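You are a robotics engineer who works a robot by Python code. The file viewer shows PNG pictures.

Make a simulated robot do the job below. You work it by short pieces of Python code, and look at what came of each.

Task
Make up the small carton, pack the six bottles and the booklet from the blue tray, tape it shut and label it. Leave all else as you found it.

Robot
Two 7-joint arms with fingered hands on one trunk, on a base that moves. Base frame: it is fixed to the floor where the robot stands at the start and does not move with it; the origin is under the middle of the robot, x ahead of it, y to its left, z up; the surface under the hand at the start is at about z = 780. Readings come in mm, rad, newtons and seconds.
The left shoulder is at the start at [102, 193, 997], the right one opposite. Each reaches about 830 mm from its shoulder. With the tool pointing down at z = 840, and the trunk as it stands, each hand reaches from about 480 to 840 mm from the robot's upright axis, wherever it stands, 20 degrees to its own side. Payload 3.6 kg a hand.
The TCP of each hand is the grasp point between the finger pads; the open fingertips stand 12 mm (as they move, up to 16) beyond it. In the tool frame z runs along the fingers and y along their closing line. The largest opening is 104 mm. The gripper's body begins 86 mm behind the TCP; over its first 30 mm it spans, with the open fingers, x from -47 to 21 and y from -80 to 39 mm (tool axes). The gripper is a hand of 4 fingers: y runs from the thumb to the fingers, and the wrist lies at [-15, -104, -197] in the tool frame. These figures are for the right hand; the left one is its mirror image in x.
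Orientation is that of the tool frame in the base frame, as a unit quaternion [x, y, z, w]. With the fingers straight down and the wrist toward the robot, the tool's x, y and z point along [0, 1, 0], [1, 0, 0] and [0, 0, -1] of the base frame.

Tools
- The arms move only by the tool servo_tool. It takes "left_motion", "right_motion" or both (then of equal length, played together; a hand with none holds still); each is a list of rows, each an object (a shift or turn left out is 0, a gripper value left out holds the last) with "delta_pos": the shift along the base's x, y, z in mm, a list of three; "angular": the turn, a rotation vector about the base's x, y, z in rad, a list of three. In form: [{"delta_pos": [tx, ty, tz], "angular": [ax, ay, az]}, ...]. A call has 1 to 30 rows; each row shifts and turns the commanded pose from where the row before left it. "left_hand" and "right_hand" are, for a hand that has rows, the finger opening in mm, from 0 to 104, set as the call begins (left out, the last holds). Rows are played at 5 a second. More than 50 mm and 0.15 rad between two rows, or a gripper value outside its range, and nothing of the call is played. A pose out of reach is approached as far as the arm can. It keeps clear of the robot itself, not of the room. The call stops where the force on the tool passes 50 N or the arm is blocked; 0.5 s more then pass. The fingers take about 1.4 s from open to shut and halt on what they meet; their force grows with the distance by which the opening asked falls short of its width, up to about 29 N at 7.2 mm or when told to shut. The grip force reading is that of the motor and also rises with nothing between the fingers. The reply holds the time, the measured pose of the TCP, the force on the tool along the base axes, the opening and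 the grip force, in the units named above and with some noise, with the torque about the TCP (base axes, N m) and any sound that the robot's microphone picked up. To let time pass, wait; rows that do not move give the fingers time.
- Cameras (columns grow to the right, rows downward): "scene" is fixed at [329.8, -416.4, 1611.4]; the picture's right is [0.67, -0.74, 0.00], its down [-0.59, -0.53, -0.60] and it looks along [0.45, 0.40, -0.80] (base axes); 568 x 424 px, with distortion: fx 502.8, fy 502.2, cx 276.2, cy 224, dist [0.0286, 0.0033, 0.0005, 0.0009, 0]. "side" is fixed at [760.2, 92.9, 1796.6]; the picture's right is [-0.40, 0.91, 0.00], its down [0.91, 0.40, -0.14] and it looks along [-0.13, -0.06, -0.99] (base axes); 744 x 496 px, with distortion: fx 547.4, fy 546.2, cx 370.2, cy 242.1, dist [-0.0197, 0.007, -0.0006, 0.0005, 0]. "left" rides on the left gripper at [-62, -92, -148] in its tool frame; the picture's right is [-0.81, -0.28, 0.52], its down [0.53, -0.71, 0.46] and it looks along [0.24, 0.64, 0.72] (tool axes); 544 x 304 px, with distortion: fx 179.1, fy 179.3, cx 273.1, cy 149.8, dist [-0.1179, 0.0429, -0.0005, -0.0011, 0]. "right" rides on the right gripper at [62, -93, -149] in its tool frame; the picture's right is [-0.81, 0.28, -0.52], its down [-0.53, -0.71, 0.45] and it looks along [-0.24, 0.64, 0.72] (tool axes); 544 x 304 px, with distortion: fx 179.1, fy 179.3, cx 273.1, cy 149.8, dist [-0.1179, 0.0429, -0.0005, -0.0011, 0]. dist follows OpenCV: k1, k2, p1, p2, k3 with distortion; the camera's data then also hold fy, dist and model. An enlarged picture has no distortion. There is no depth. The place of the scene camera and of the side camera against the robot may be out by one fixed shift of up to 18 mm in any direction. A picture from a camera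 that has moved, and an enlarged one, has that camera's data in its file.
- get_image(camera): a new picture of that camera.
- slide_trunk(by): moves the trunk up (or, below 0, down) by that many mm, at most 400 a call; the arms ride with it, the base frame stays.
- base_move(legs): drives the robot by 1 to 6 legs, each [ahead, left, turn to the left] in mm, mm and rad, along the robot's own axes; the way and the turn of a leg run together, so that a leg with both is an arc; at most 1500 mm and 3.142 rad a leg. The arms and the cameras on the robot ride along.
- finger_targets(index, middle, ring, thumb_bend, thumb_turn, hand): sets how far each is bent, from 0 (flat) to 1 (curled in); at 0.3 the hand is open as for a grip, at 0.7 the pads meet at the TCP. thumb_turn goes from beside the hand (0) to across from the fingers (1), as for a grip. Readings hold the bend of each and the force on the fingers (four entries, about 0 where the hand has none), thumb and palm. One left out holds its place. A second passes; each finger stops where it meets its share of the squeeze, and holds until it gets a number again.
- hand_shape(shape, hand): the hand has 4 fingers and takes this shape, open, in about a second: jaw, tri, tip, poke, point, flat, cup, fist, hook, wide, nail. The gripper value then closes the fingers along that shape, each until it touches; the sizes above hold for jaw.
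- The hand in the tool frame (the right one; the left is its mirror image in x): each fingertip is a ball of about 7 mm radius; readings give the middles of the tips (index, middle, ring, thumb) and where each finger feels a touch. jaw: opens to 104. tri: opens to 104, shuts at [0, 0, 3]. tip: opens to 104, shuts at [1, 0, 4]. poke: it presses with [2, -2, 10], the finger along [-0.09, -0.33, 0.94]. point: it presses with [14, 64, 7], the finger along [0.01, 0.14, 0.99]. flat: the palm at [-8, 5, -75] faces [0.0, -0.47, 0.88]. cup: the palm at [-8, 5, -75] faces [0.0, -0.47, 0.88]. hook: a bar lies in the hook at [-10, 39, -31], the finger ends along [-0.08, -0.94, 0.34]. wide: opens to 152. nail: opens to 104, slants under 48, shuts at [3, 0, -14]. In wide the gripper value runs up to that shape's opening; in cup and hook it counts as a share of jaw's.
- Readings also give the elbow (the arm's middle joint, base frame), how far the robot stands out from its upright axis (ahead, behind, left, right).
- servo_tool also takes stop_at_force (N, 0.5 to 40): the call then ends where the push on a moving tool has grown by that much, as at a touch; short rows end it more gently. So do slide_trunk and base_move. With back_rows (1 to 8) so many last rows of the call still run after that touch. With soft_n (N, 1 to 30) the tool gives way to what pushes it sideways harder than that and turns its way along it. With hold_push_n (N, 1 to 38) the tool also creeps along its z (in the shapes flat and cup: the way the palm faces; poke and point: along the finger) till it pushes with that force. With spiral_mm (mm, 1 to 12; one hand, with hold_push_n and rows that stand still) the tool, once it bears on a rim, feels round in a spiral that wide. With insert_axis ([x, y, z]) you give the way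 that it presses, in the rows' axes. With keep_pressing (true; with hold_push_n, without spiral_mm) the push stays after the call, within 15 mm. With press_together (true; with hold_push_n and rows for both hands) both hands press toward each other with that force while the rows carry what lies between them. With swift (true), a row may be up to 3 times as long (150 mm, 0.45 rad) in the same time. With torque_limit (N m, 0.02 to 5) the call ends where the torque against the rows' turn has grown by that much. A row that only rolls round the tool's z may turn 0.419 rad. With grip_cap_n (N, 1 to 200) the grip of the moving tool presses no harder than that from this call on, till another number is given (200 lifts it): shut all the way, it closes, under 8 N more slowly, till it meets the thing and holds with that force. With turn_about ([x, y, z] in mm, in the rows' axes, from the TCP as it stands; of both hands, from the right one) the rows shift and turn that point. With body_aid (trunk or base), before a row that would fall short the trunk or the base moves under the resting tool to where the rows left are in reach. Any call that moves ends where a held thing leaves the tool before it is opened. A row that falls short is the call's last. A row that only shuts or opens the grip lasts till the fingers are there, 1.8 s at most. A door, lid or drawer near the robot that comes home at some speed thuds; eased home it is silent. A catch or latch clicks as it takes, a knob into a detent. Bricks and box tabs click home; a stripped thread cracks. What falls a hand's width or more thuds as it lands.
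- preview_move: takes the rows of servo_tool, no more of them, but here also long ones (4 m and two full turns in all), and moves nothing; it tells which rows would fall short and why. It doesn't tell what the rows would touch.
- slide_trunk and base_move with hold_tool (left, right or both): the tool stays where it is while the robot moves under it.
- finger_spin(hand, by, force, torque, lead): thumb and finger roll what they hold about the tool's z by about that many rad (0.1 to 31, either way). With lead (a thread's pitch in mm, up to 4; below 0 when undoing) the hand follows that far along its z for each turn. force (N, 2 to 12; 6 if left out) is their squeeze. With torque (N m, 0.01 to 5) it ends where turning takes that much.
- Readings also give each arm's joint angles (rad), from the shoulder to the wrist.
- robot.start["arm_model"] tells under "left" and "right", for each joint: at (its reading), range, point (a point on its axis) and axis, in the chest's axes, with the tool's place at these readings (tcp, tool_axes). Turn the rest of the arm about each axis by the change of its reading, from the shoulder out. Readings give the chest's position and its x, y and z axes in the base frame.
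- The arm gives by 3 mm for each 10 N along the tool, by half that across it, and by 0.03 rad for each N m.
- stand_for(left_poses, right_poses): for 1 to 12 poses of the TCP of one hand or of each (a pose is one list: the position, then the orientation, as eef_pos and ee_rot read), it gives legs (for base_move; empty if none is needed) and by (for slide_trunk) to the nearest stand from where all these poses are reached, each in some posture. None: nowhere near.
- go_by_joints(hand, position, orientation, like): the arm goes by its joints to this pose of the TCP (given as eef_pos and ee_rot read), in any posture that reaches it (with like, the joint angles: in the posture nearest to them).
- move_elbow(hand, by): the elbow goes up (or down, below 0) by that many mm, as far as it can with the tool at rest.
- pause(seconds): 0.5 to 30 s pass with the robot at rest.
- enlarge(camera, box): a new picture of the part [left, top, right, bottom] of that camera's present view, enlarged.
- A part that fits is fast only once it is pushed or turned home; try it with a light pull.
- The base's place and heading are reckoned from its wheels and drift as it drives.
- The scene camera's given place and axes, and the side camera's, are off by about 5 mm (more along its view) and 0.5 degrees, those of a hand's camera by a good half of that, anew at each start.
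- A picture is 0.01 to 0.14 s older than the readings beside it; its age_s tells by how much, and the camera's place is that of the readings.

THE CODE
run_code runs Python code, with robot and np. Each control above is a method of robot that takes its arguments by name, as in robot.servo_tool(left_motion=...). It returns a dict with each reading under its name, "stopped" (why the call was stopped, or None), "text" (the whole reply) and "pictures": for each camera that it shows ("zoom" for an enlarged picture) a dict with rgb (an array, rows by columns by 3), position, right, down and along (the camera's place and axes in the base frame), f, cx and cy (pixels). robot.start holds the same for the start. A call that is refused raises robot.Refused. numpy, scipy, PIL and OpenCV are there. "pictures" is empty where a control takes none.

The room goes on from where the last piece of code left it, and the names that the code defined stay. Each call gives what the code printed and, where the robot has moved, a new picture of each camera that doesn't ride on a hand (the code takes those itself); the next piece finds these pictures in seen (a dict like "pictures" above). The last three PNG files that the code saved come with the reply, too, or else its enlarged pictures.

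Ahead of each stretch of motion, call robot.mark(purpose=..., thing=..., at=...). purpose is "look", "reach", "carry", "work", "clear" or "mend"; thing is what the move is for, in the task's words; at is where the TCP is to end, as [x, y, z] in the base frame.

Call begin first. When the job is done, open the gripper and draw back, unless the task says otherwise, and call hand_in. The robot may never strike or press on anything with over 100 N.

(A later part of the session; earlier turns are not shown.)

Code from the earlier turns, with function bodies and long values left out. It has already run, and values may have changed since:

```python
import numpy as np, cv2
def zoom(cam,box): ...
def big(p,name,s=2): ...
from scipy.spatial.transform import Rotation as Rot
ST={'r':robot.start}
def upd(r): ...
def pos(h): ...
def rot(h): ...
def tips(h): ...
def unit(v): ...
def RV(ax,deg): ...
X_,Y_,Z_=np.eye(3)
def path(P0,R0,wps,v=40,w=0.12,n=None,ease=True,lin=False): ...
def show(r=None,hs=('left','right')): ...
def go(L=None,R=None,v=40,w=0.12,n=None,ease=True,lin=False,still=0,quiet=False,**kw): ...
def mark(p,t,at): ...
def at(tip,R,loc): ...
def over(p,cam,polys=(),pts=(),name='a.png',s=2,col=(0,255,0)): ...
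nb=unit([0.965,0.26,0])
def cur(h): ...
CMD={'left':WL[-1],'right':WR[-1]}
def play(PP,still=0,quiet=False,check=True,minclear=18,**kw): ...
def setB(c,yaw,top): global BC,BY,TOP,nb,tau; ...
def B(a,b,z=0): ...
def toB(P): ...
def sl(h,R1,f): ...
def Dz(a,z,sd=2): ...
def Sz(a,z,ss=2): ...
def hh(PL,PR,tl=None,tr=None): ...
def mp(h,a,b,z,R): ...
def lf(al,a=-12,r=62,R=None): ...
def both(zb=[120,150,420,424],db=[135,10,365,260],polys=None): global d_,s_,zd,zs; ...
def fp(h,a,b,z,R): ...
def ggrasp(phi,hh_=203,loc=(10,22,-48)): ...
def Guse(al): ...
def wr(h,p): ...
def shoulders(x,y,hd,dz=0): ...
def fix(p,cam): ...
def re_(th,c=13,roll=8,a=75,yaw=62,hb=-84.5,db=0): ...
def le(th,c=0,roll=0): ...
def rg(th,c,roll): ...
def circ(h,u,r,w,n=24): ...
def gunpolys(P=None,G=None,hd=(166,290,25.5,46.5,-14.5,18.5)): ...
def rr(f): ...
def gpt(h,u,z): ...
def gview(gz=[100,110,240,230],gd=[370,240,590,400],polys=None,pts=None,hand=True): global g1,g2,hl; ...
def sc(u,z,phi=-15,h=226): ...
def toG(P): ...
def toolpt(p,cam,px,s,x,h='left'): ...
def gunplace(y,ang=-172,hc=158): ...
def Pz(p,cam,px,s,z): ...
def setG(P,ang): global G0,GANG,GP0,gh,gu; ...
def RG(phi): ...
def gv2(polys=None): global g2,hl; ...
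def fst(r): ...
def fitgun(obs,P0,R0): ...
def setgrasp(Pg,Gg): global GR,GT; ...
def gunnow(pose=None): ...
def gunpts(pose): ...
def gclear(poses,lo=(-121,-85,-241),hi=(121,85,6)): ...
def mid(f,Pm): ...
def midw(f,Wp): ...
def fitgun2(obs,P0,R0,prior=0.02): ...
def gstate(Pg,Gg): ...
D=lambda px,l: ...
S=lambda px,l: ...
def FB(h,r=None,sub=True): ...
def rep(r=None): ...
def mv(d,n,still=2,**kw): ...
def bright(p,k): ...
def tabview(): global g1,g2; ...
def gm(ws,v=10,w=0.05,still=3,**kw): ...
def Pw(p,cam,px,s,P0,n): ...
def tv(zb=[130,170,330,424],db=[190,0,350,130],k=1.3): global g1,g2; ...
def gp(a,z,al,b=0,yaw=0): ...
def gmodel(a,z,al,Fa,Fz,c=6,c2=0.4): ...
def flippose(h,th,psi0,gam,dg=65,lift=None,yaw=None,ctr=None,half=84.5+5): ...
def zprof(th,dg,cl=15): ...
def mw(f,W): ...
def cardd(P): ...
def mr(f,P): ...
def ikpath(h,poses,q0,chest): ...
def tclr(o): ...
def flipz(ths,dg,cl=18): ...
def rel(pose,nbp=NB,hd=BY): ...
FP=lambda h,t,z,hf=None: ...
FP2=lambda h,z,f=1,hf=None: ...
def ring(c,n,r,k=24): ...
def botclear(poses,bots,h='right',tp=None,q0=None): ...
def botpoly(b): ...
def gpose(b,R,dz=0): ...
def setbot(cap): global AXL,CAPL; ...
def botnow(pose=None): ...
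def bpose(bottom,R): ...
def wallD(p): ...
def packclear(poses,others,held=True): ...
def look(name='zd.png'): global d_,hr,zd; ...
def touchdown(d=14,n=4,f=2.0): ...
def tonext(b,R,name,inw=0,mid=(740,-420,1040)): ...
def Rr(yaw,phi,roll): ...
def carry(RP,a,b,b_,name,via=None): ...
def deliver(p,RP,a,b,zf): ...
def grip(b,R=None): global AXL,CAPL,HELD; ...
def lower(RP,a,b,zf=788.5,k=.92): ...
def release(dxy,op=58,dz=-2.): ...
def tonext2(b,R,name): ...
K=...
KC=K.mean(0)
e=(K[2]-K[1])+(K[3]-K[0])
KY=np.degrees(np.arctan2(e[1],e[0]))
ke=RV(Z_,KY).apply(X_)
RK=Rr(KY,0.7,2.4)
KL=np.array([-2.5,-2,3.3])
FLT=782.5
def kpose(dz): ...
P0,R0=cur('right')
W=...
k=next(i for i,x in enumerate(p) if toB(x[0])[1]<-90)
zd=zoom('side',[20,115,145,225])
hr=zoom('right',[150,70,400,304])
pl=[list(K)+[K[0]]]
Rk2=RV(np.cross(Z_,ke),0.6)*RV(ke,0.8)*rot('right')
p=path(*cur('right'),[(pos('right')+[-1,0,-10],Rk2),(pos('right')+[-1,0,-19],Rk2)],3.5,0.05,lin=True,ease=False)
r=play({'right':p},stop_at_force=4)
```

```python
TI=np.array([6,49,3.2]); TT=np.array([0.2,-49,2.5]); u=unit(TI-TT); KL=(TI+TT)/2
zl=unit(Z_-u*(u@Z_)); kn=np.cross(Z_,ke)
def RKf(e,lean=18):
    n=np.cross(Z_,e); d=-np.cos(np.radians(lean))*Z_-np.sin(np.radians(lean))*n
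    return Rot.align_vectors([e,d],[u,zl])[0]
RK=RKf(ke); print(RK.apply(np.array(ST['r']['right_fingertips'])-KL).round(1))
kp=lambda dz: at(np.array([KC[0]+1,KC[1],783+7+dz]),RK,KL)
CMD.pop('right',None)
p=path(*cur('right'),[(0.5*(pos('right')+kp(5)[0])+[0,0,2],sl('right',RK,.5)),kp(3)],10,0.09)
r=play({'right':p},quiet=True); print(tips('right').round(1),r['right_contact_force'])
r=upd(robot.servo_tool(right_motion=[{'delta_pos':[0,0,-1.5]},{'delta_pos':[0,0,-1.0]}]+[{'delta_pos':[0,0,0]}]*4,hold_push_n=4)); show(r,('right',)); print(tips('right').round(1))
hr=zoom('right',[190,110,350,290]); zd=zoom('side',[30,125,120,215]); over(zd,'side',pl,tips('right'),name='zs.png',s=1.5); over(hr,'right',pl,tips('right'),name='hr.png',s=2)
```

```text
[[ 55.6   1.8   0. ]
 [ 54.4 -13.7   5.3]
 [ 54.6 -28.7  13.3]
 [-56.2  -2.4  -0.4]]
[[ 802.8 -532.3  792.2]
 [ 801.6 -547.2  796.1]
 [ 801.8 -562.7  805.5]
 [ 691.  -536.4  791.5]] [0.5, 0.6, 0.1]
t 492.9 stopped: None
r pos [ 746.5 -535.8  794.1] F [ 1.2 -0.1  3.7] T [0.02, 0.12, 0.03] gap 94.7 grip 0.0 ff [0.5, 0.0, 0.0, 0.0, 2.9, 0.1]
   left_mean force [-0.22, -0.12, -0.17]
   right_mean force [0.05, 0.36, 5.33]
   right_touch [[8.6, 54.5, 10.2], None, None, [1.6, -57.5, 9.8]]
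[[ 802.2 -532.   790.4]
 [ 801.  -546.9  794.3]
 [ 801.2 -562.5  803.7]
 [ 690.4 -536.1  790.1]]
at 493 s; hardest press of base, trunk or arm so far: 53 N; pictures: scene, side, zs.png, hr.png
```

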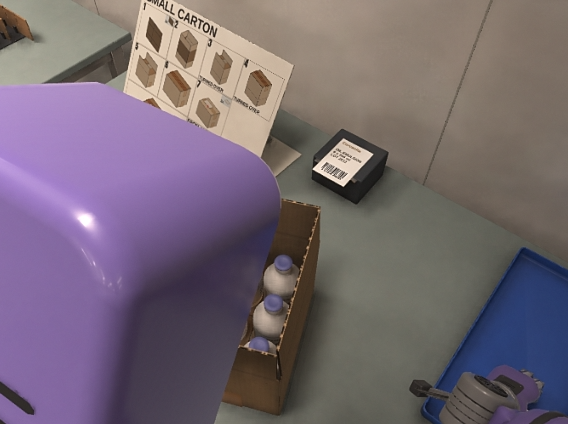

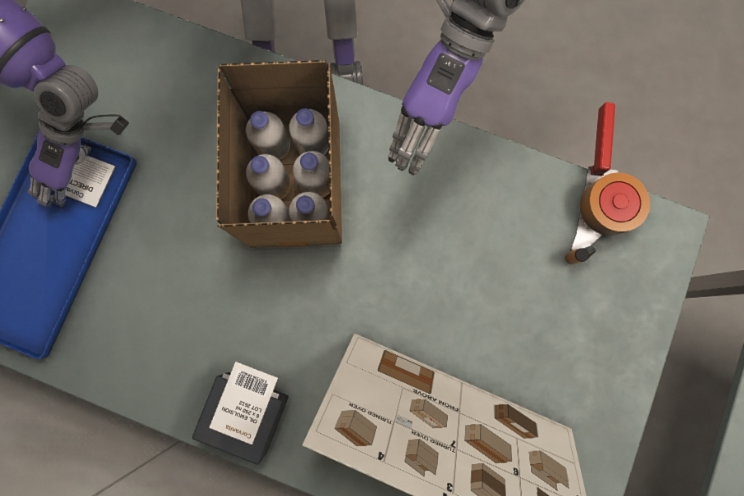

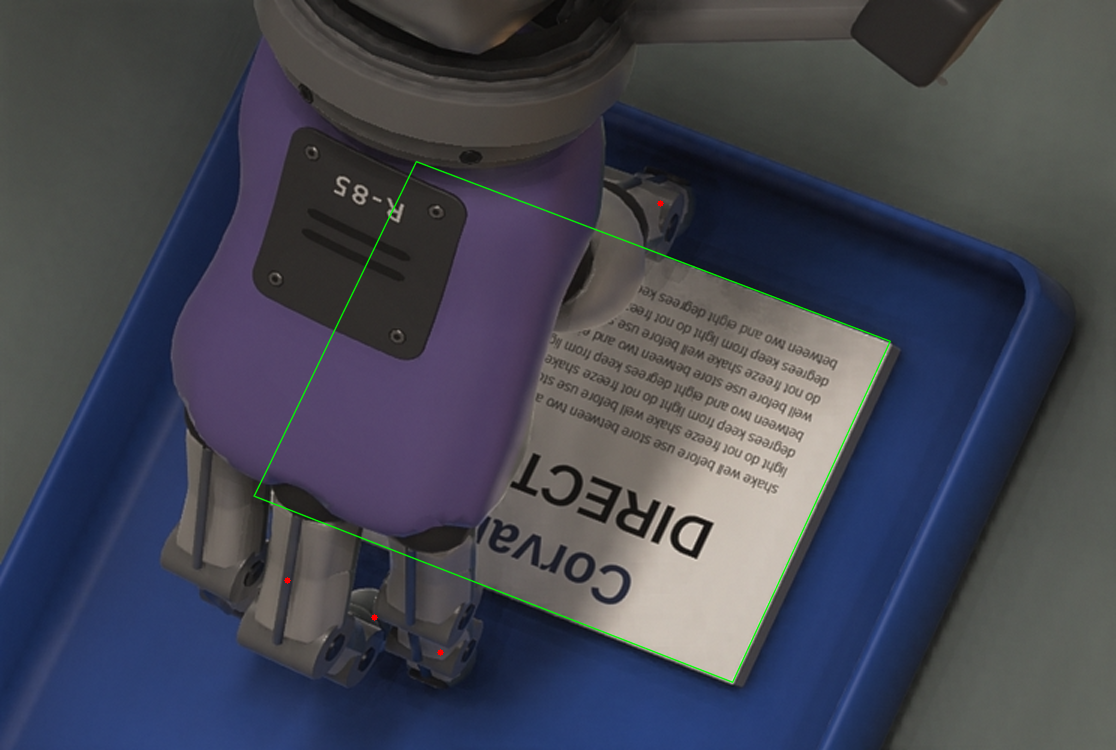

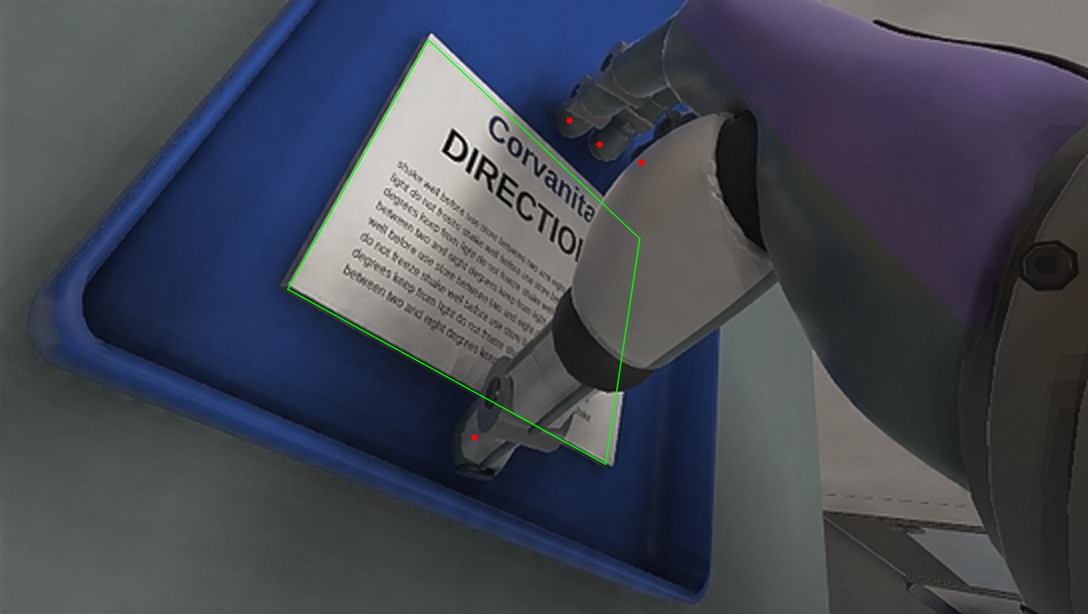

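```python
r=upd(robot.servo_tool(right_motion=[{'delta_pos':[0,0,0]}]*5,right_hand=74,grip_cap_n=12,hold_push_n=4)); show(r,('right',)); print(r['right_fingertips'],tips('right').round(1))
if r['right_finger forces'][4]>4 and r['right_finger_gap']>77:
    mark('carry','booklet into the carton',B(-35,-2,-6))
    r=upd(robot.servo_tool(right_motion=[{'delta_pos':[0,0,d]} for d in(3,6,8,8)]+[{'delta_pos':[0,0,0]}]*2)); show(r,('right',))
hr=zoom('right',[190,110,350,290]); zd=zoom('side',[30,125,120,215]); over(zd,'side',pl,tips('right'),name='zs.png',s=1.5); over(hr,'right',pl,tips('right'),name='hr.png',s=2)
```

```text
t 494.2 stopped: None
r pos [ 746.4 -535.6  795.4] F [-0.1 -0.1  4.9] T [0.01, 0.11, -0.01] gap 77.0 grip 4.8 ff [3.1, 1.7, 0.0, 0.1, 5.9, 0.0]
   left_mean force [-0.14, 0.0, -0.04]
   right_mean force [-0.84, 0.01, 6.19]
   right_touch [[6.2, 42.8, 6.2], [-8.9, 44.3, 11.8], None, [-1.5, -43.1, 6.1]]
[[5.9, 46.1, 3.8], [-10.7, 43.1, 3.4], [-27.0, 40.0, -0.3], [-1.3, -45.5, 3.7]] [[ 792.7 -531.4  791.2]
 [ 789.4 -547.1  796.6]
 [ 786.  -561.4  805.1]
 [ 701.  -537.7  791.1]]
at 494 s; hardest press of base, trunk or arm so far: 53 N; pictures: scene, side, zs.png, hr.png
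```

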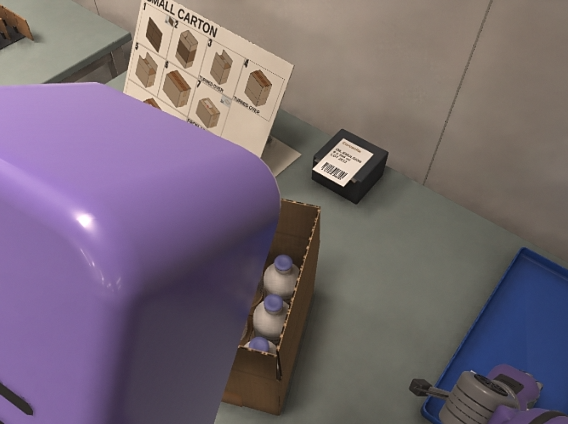

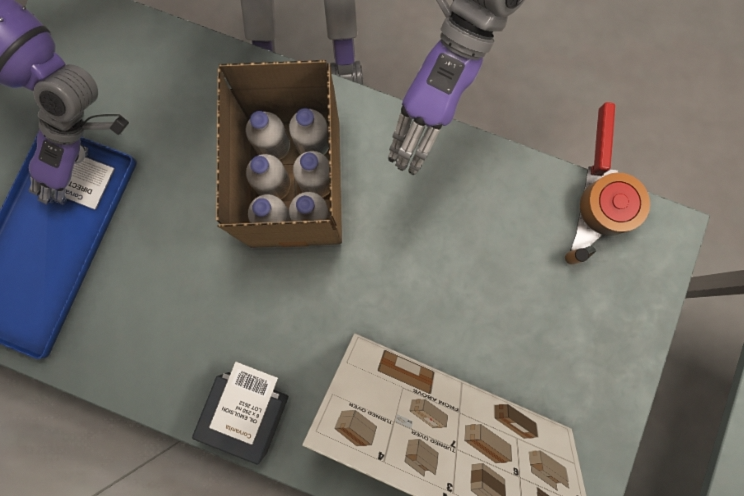

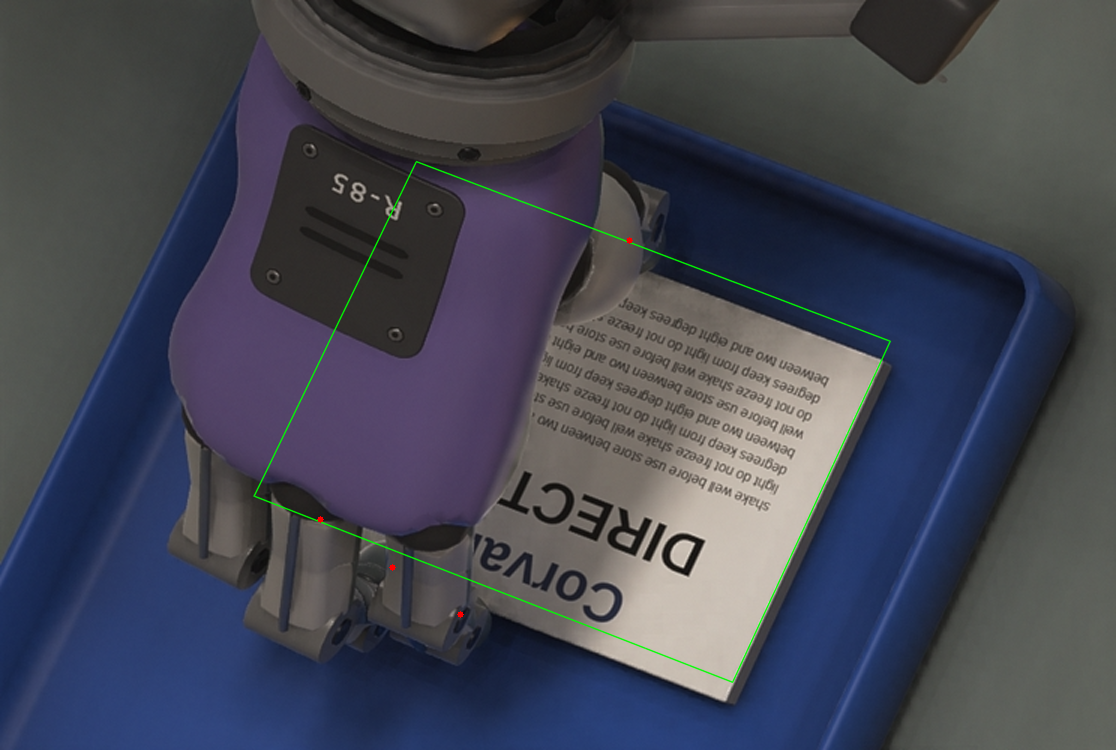

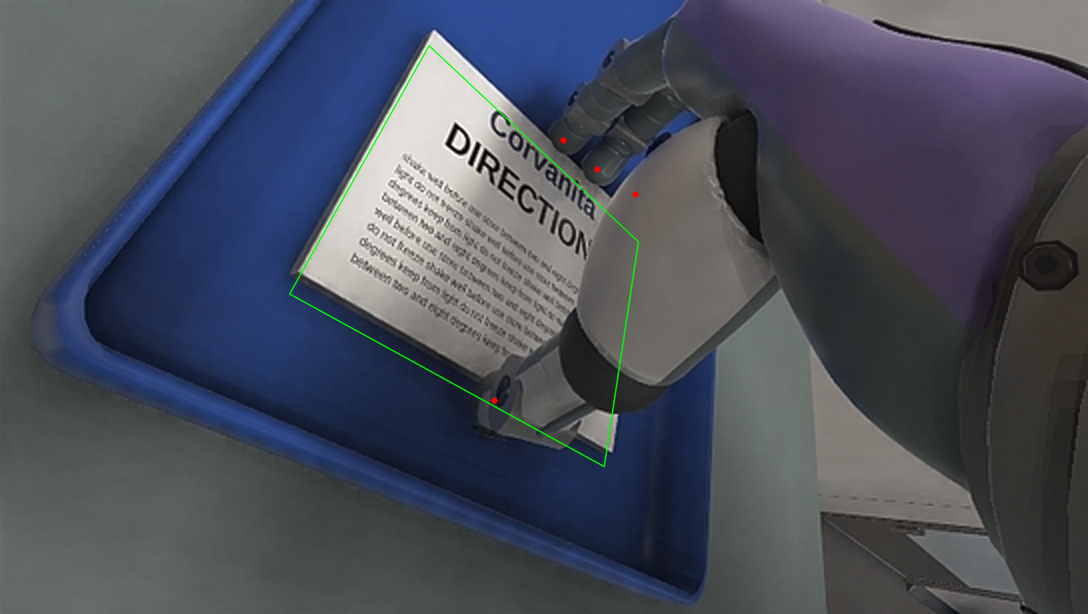

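```python
mark('carry','booklet into the carton',B(-35,-2,-6))
r=upd(robot.servo_tool(right_motion=[{'delta_pos':[0,0,d]} for d in(0,2,4,6,6)]+[{'delta_pos':[0,0,0]}]*2,right_hand=70.5)); show(r,('right',)); print(r['right_fingertips'])
hr=zoom('right',[190,110,350,290]); zd=zoom('side',[30,125,120,215]); over(zd,'side',pl,tips('right'),name='zs.png',s=1.5); over(hr,'right',pl,tips('right'),name='hr.png',s=2)
```

```text
t 495.7 stopped: stopped in row 6 (right hand): the held thing left the tool; the commanded pose is now the measured one
r pos [ 747.1 -535.   806.8] F [0.4 0.3 0.1] T [0.02, 0.04, 0.0] gap 68.3 grip 0.1 ff [0.1, 0.1, 0.0, 0.0, 0.0, 0.1]
[[6.2, 41.8, 3.1], [-10.7, 41.8, 4.2], [-26.5, 42.2, 0.3], [0.3, -43.2, 2.9]]
at 496 s; hardest press of base, trunk or arm so far: 53 N; pictures: scene, side, zs.png, hr.png
```

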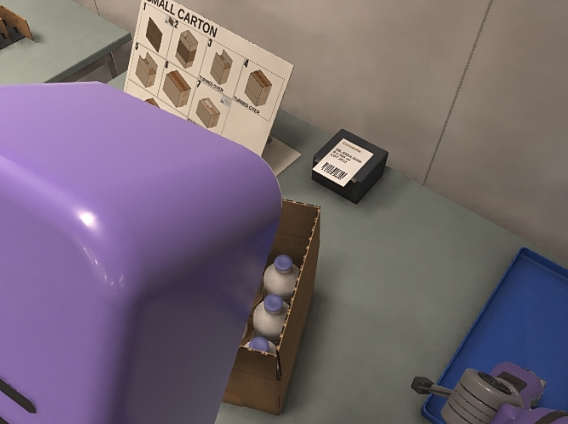

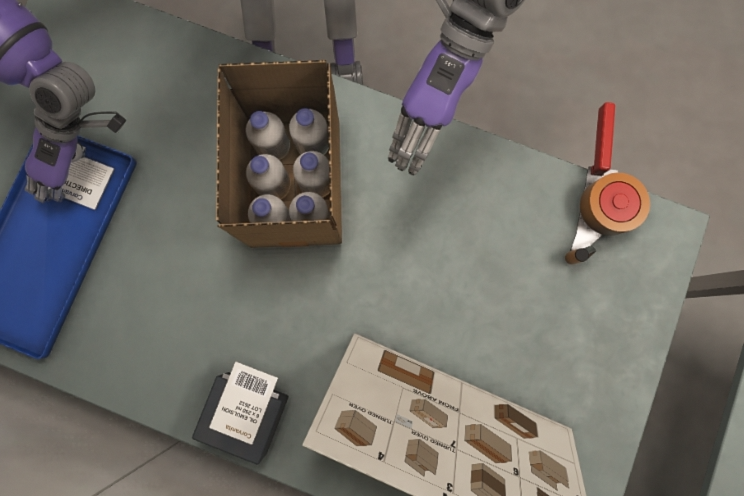

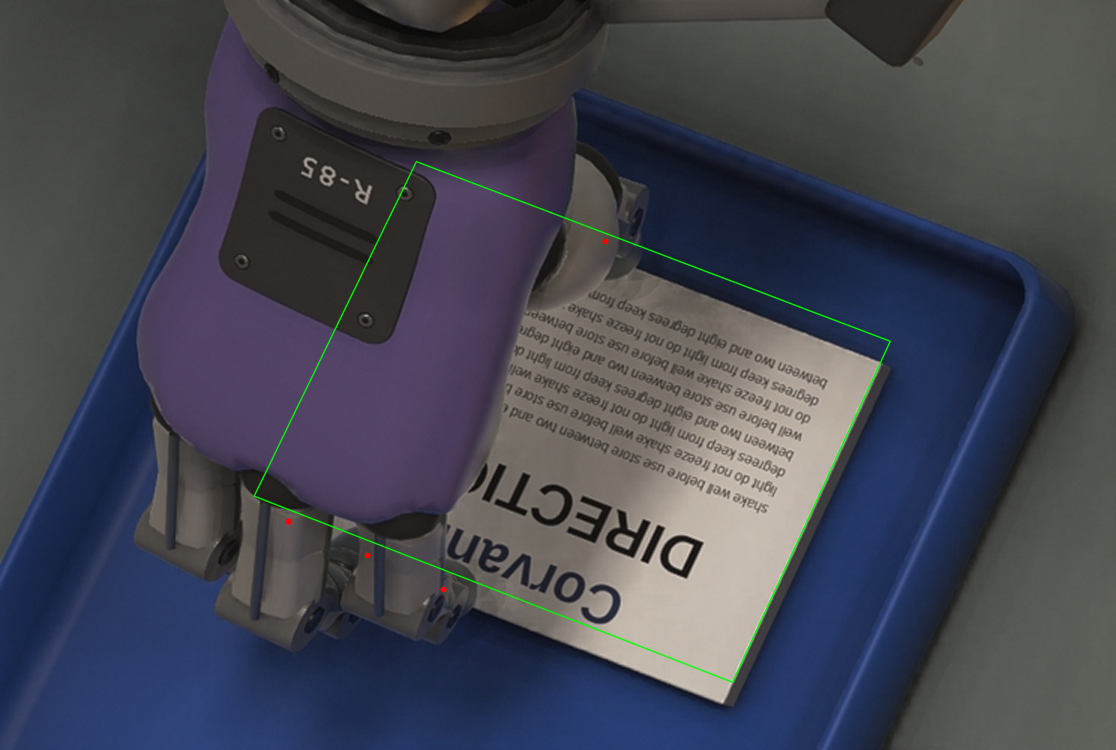

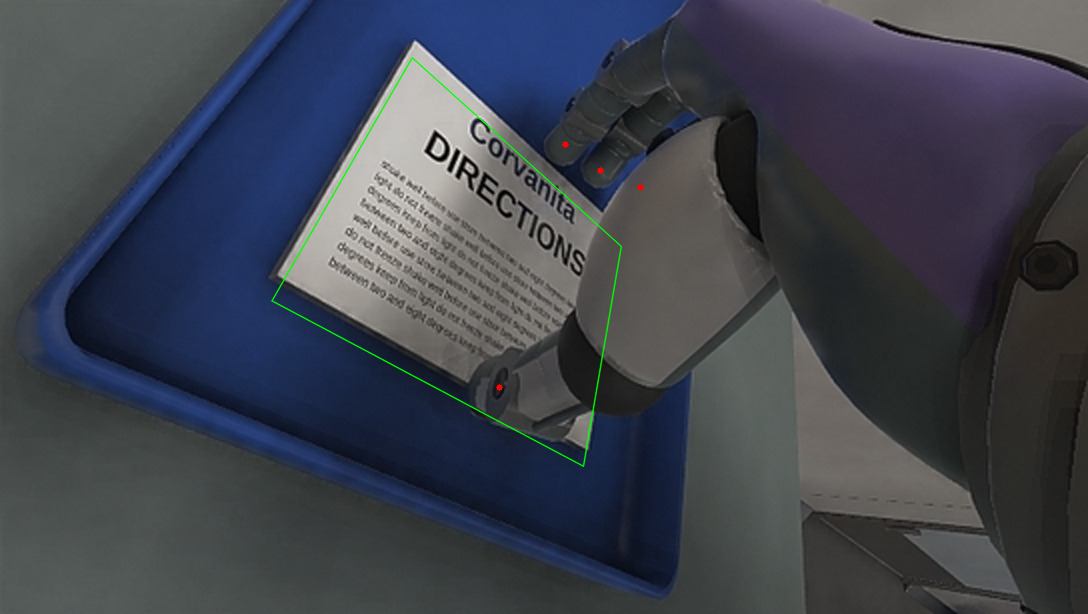

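```python
mark('mend','booklet, new pinch',kp(0)[0])
r=upd(robot.hand_shape(shape='tip',hand='right')); show(r,('right',)); print(r['right_fingertips'],r['right_bend'])
hr=zoom('right',[190,90,350,290]); zd=zoom('side',[10,115,130,225]); d_=fix(zd,'side'); over(zd,'side',pl,tips('right'),name='zs.png',s=2); over(hr,'right',pl,tips('right'),name='hr.png',s=2)
```

```text
t 496.6 stopped: None
r pos [ 747.1 -535.1  807. ] F [ 0.7  0.  -1.2] T [0.03, 0.0, -0.01] gap 102.3 grip 0.0 ff [0.1, 0.0, 0.1, 0.0, 0.1, 0.0]
[[-0.1, 56.6, 3.2], [-8.5, -4.4, -46.2], [-25.0, -7.0, -52.6], [-0.2, -58.8, 1.9]] [0.3, 0.92, 0.94, 0.33, 0.97]
at 497 s; hardest press of base, trunk or arm so far: 53 N; pictures: scene, side, zs.png, hr.png
```

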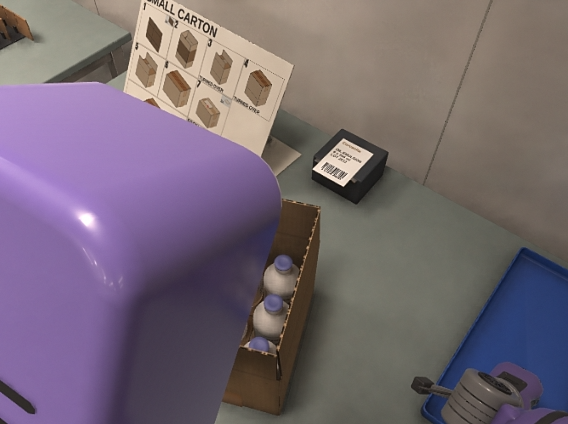

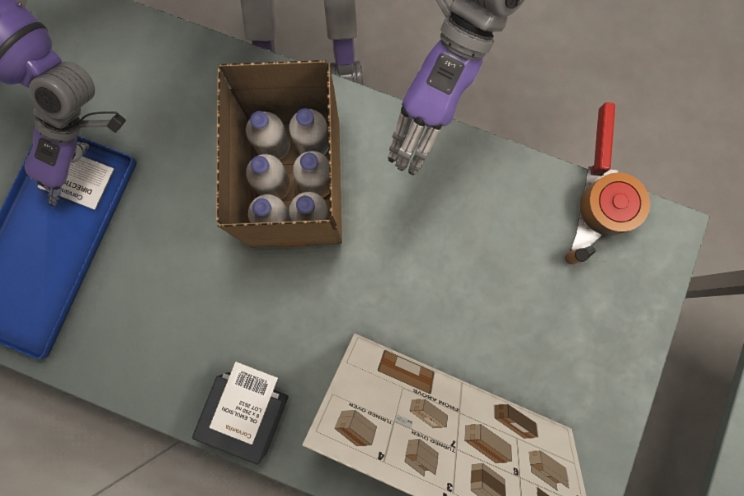

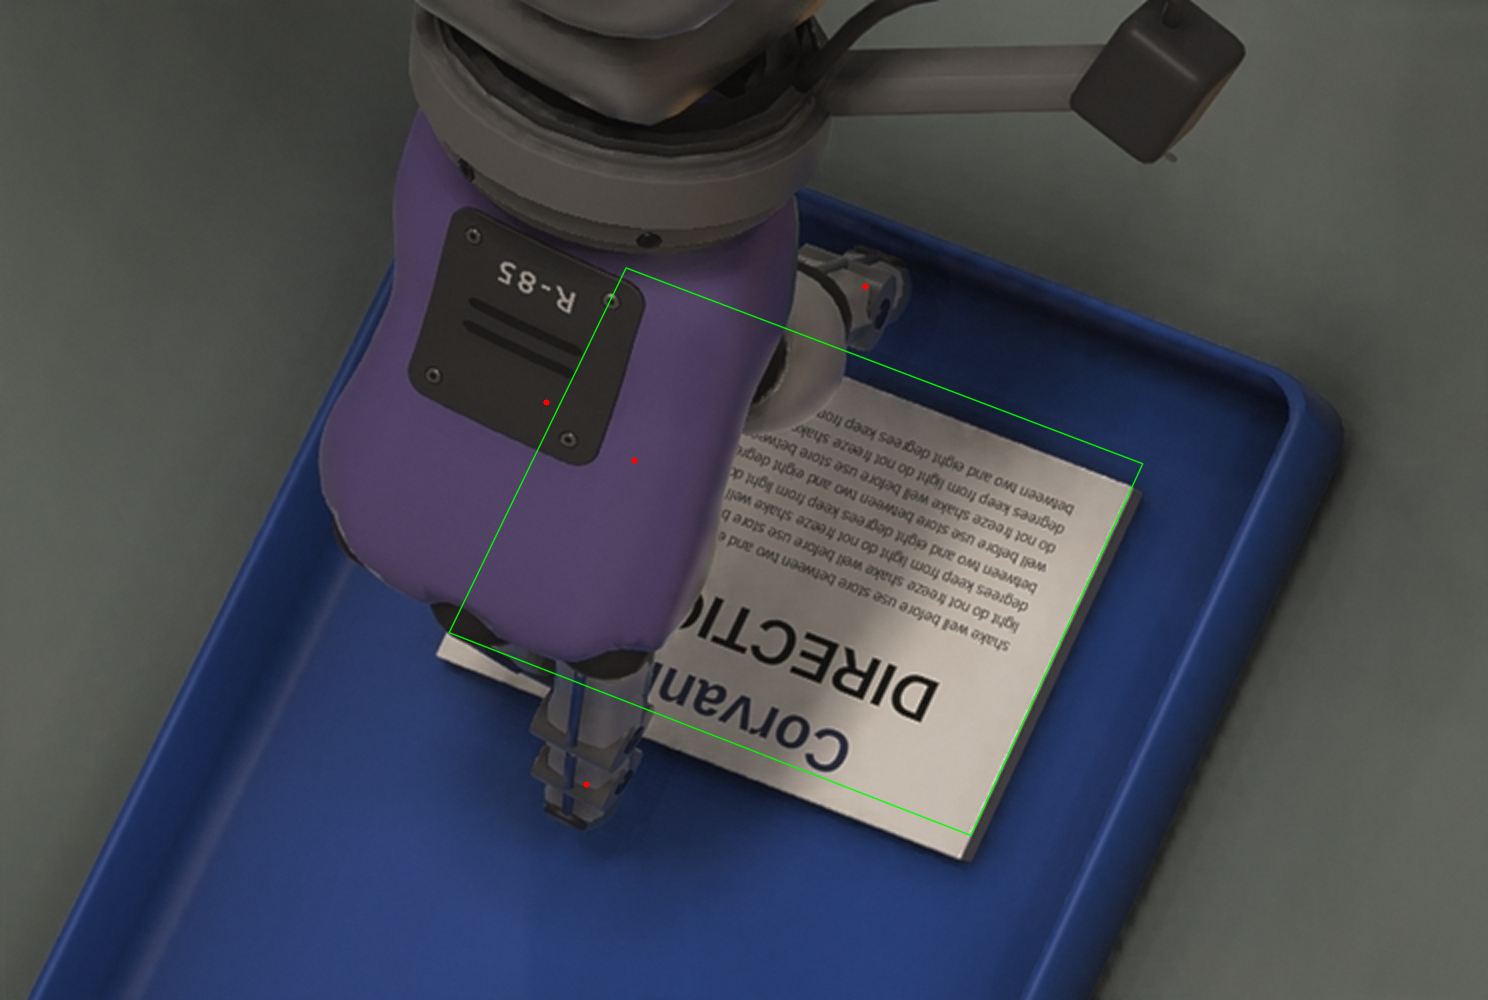

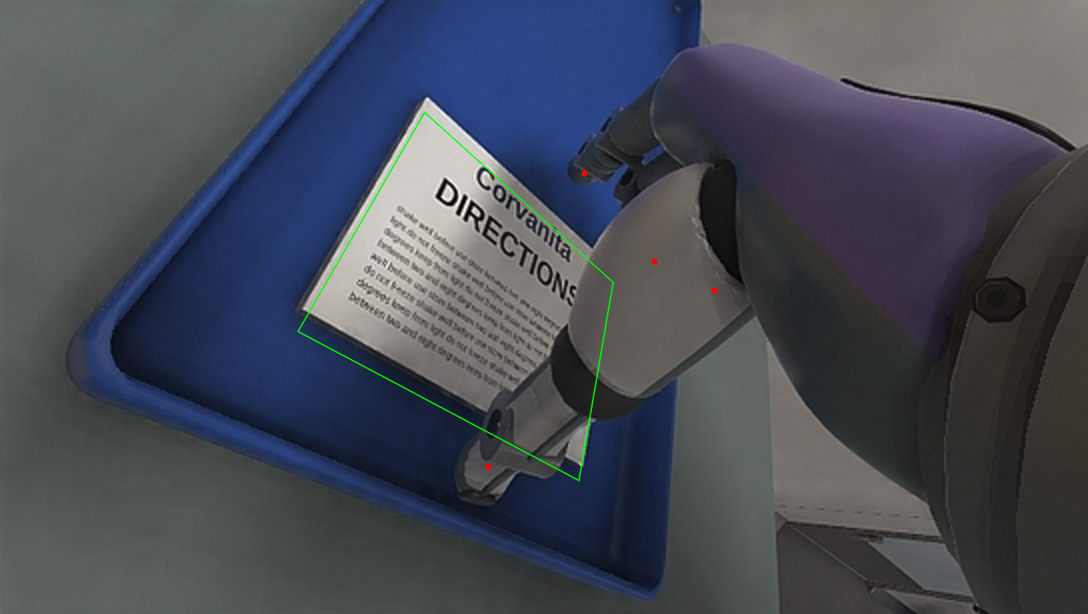

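```python
K2=np.array([Dz(p,787.5) for p in[(1131,486),(960,856),(437,655)]]); print(K2-K[1:]); K=K+(K2-K[1:]).mean(0); KC=K.mean(0); pl=[list(K)+[K[0]]]; print(KC)
TI=np.array([0,49,3.4]); TT=np.array([-0.2,-49,2.9]); u=unit(TI-TT); KL=(TI+TT)/2+[0,-0.5,0]; zl=unit(Z_-u*(u@Z_))
RK=RKf(ke,18); kp=lambda dz: at(np.array([KC[0],KC[1],790.2+dz]),RK,KL)
CMD.pop('right',None)
r=go(R=[kp(9),kp(5)],v=5,w=0.05,right_hand=92,still=1); print(tips('right')[[0,3]].round(1))
d=kp(0)[0]-pos('right')
r=upd(robot.servo_tool(right_motion=[{'delta_pos':list(d*[1,1,.5])},{'delta_pos':[0,0,d[2]*.5]}]+[{'delta_pos':[0,0,0]}]*5,hold_push_n=16)); show(r,('right',)); print(r['right_fingertips'],tips('right')[[0,3]].round(1))
```

```text
[[5.3 0.1 0. ]
 [4.8 0.1 0. ]
 [5.2 0.1 0. ]]
[ 747.8 -532.   787.5]
t 497.8 stopped: None
r pos [ 747.1 -530.1  797.2] F [ 0.7 -0.2  0.2] T [-0.01, 0.0, 0.0] gap 92.9 grip 0.1 ff [0.0, 0.0, 0.0, 0.0, 0.1, 0.1]
[[ 795.  -529.6  791.7]
 [ 693.7 -533.5  794.3]]
t 499.7 stopped: None
r pos [ 750.5 -530.5  792.8] F [-0.6  3.1 17.2] T [-0.02, 0.21, -0.06] gap 91.8 grip 5.3 ff [7.3, 0.1, 0.0, 0.0, 9.9, 0.0]
   left_mean force [-0.06, -0.11, 0.01]
   right_mean force [-0.44, 1.96, 16.74]
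   right_touch [[1.6, 57.7, 9.0], None, None, [0.7, -61.7, 8.1]]
[[-0.6, 53.6, 3.8], [-9.3, -2.7, -48.7], [-25.2, -7.0, -57.1], [-1.7, -53.1, 2.7]] [[ 804.1 -529.7  789.6]
 [ 697.6 -535.5  790.5]]
at 500 s; hardest press of base, trunk or arm so far: 53 N; pictures: scene, side
```

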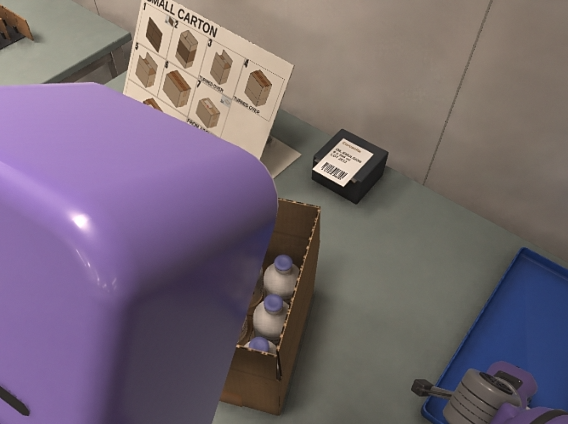

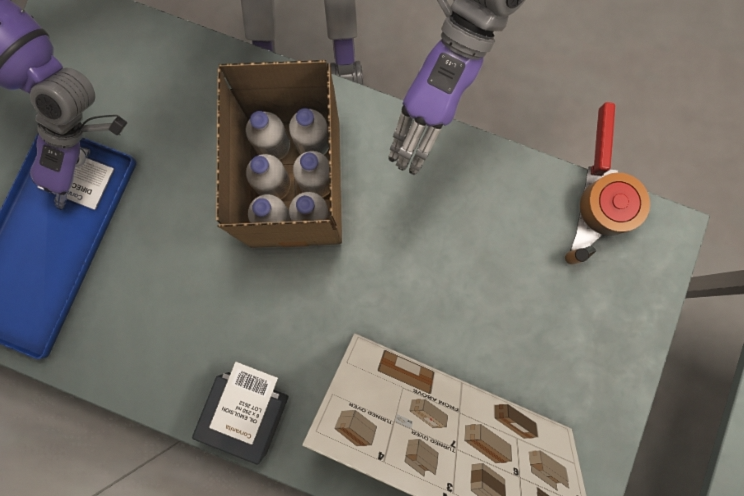

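```python
r=upd(robot.servo_tool(right_motion=[{'delta_pos':list(-1.5*ke)}]+[{'delta_pos':[0,0,0]}]*4,right_hand=77,hold_push_n=16)); show(r,('right',)); print(r['right_fingertips'],tips('right')[[0,3]].round(1))
hr=zoom('right',[200,130,320,270]); big(bright(hr,1.6),'hr.png',2)
```

```text
t 501.0 stopped: None
r pos [ 749.  -530.9  793.9] F [ 0.7  1.1 16.2] T [-0.07, 0.19, -0.06] gap 90.7 grip 12.0 ff [10.0, 0.1, 0.0, 0.0, 12.3, 0.1]
   left_mean force [-0.04, 0.12, 0.02]
   right_mean force [-0.18, 1.55, 16.91]
   right_touch [[1.4, 49.7, 8.9], None, None, [-1.0, -52.2, 8.9]]
[[-1.2, 47.2, 5.3], [-7.8, -1.7, -57.9], [-25.3, -4.5, -65.4], [-3.3, -48.0, 3.6]] [[ 796.3 -531.5  789.6]
 [ 701.3 -537.4  791.2]]
at 501 s; hardest press of base, trunk or arm so far: 53 N; pictures: scene, side, hr.png
```

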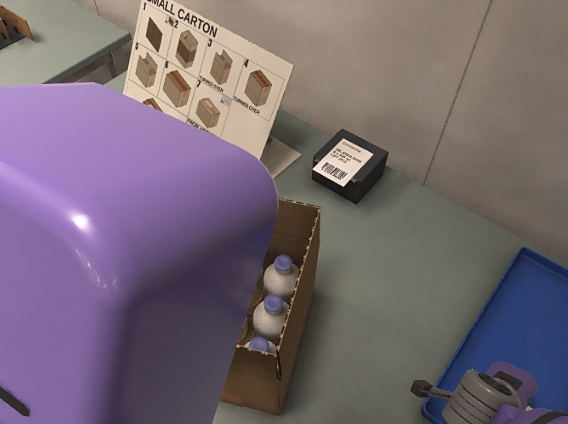

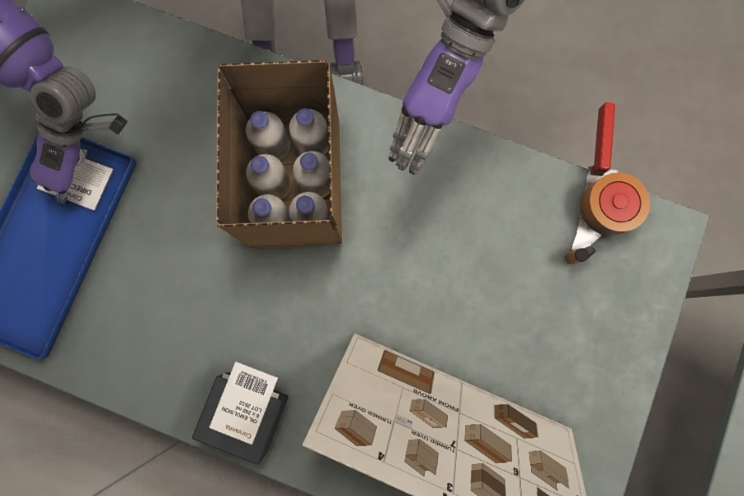

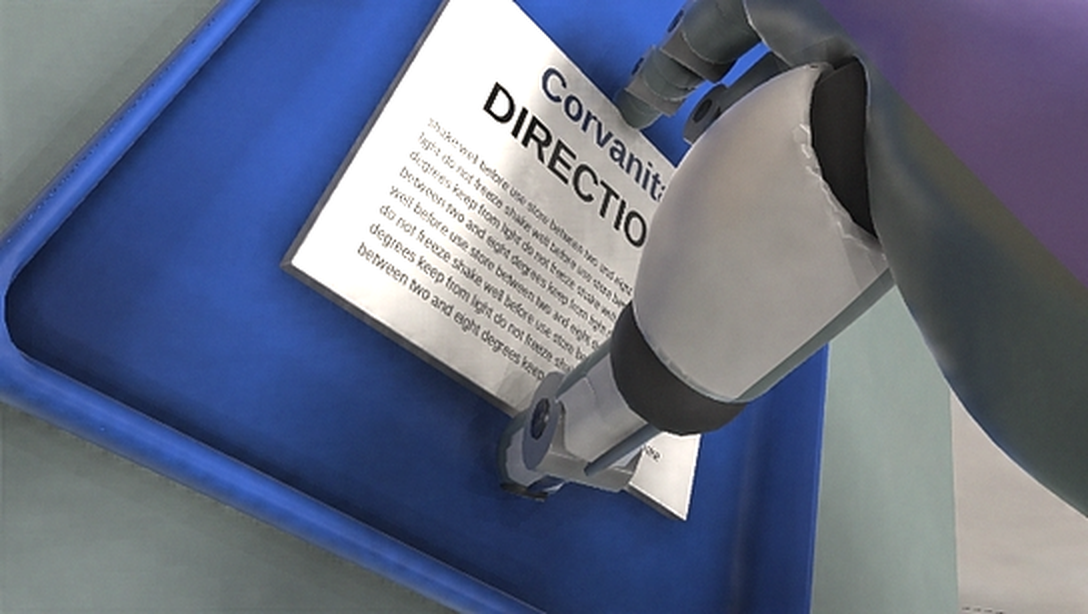

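```python
r=upd(robot.servo_tool(right_motion=[{'delta_pos':[0,0,d]} for d in(2,3,3,4,5,5)]+[{'delta_pos':[0,0,0]}]*2,grip_cap_n=7)); show(r,('right',)); print(r['right_fingertips'],tips('right')[[0,3]].round(1))
hr=zoom('right',[200,130,320,270]); big(bright(hr,1.6),'hr.png',2); zd=zoom('side',[10,115,130,225]); d_=fix(zd,'side'); over(zd,'side',pl,tips('right'),name='zs.png',s=1.5)
```

```text
t 502.8 stopped: stopped in row 7 (right hand): the held thing left the tool; the commanded pose is now the measured one
r pos [ 747.8 -533.6  805.7] F [ 0.2  0.3 -0.7] T [0.05, 0.01, 0.02] gap 74.8 grip 6.8 ff [0.0, 0.0, 0.0, 0.0, 0.0, 0.0]
[[0.2, 39.6, 5.6], [-7.7, -4.4, -48.6], [-24.6, -6.8, -57.0], [0.4, -40.8, 3.7]] [[ 787.5 -533.3  800.5]
 [ 707.1 -536.3  801.9]]
at 503 s; hardest press of base, trunk or arm so far: 53 N; pictures: scene, side, hr.png, zs.png
```

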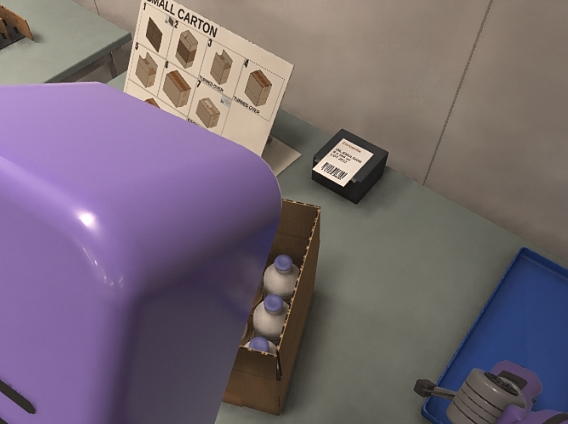

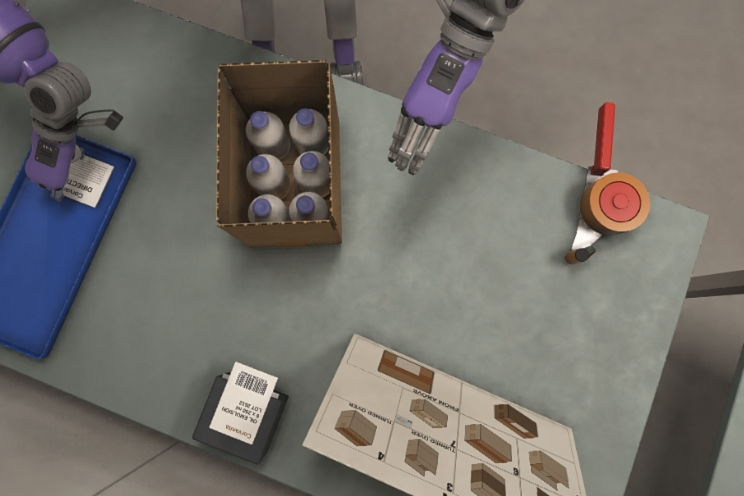

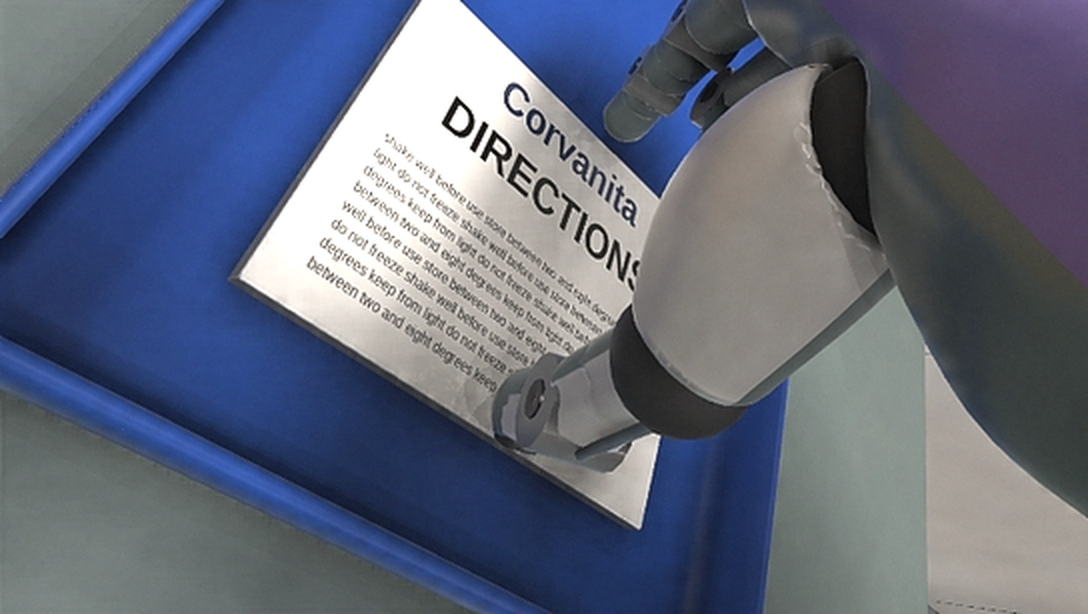

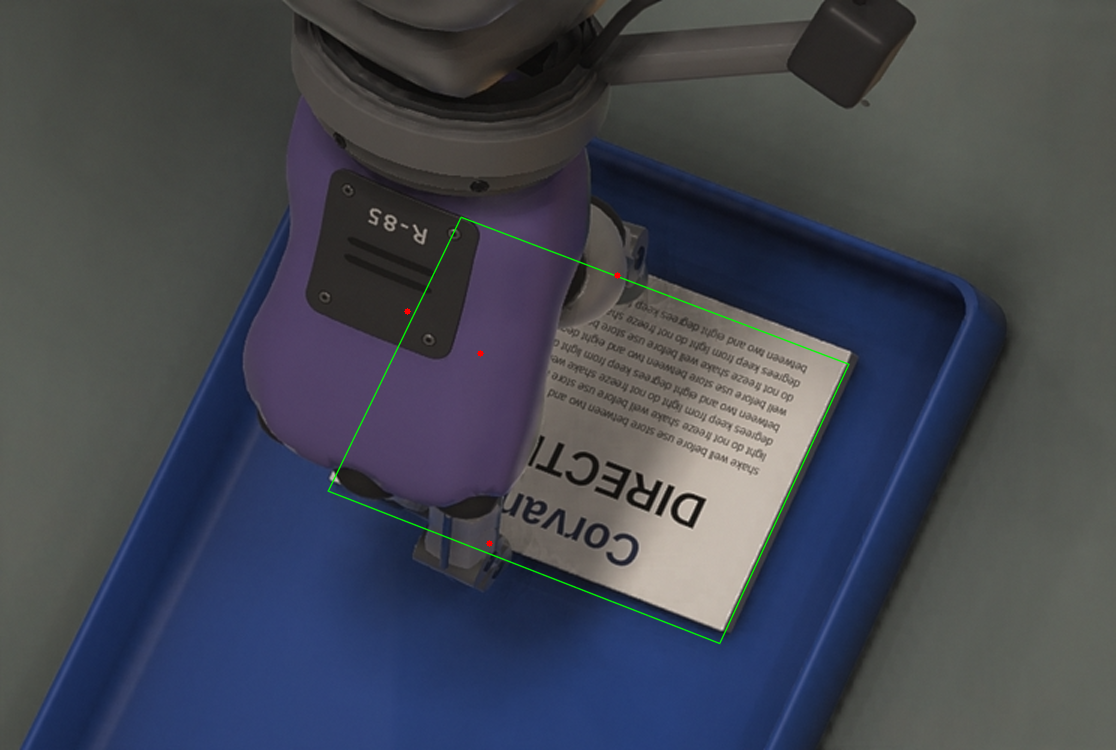

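```python
zd=zoom('side',[70,120,145,215]); d_=fix(zd,'side'); big(bright(zd,1.8),'zd.png',2)
hr=zoom('right',[150,170,300,304]); big(bright(hr,1.8),'hr.png',2)
```

```text
at 503 s; hardest press of base, trunk or arm so far: 53 N; pictures: zd.png, hr.png
```

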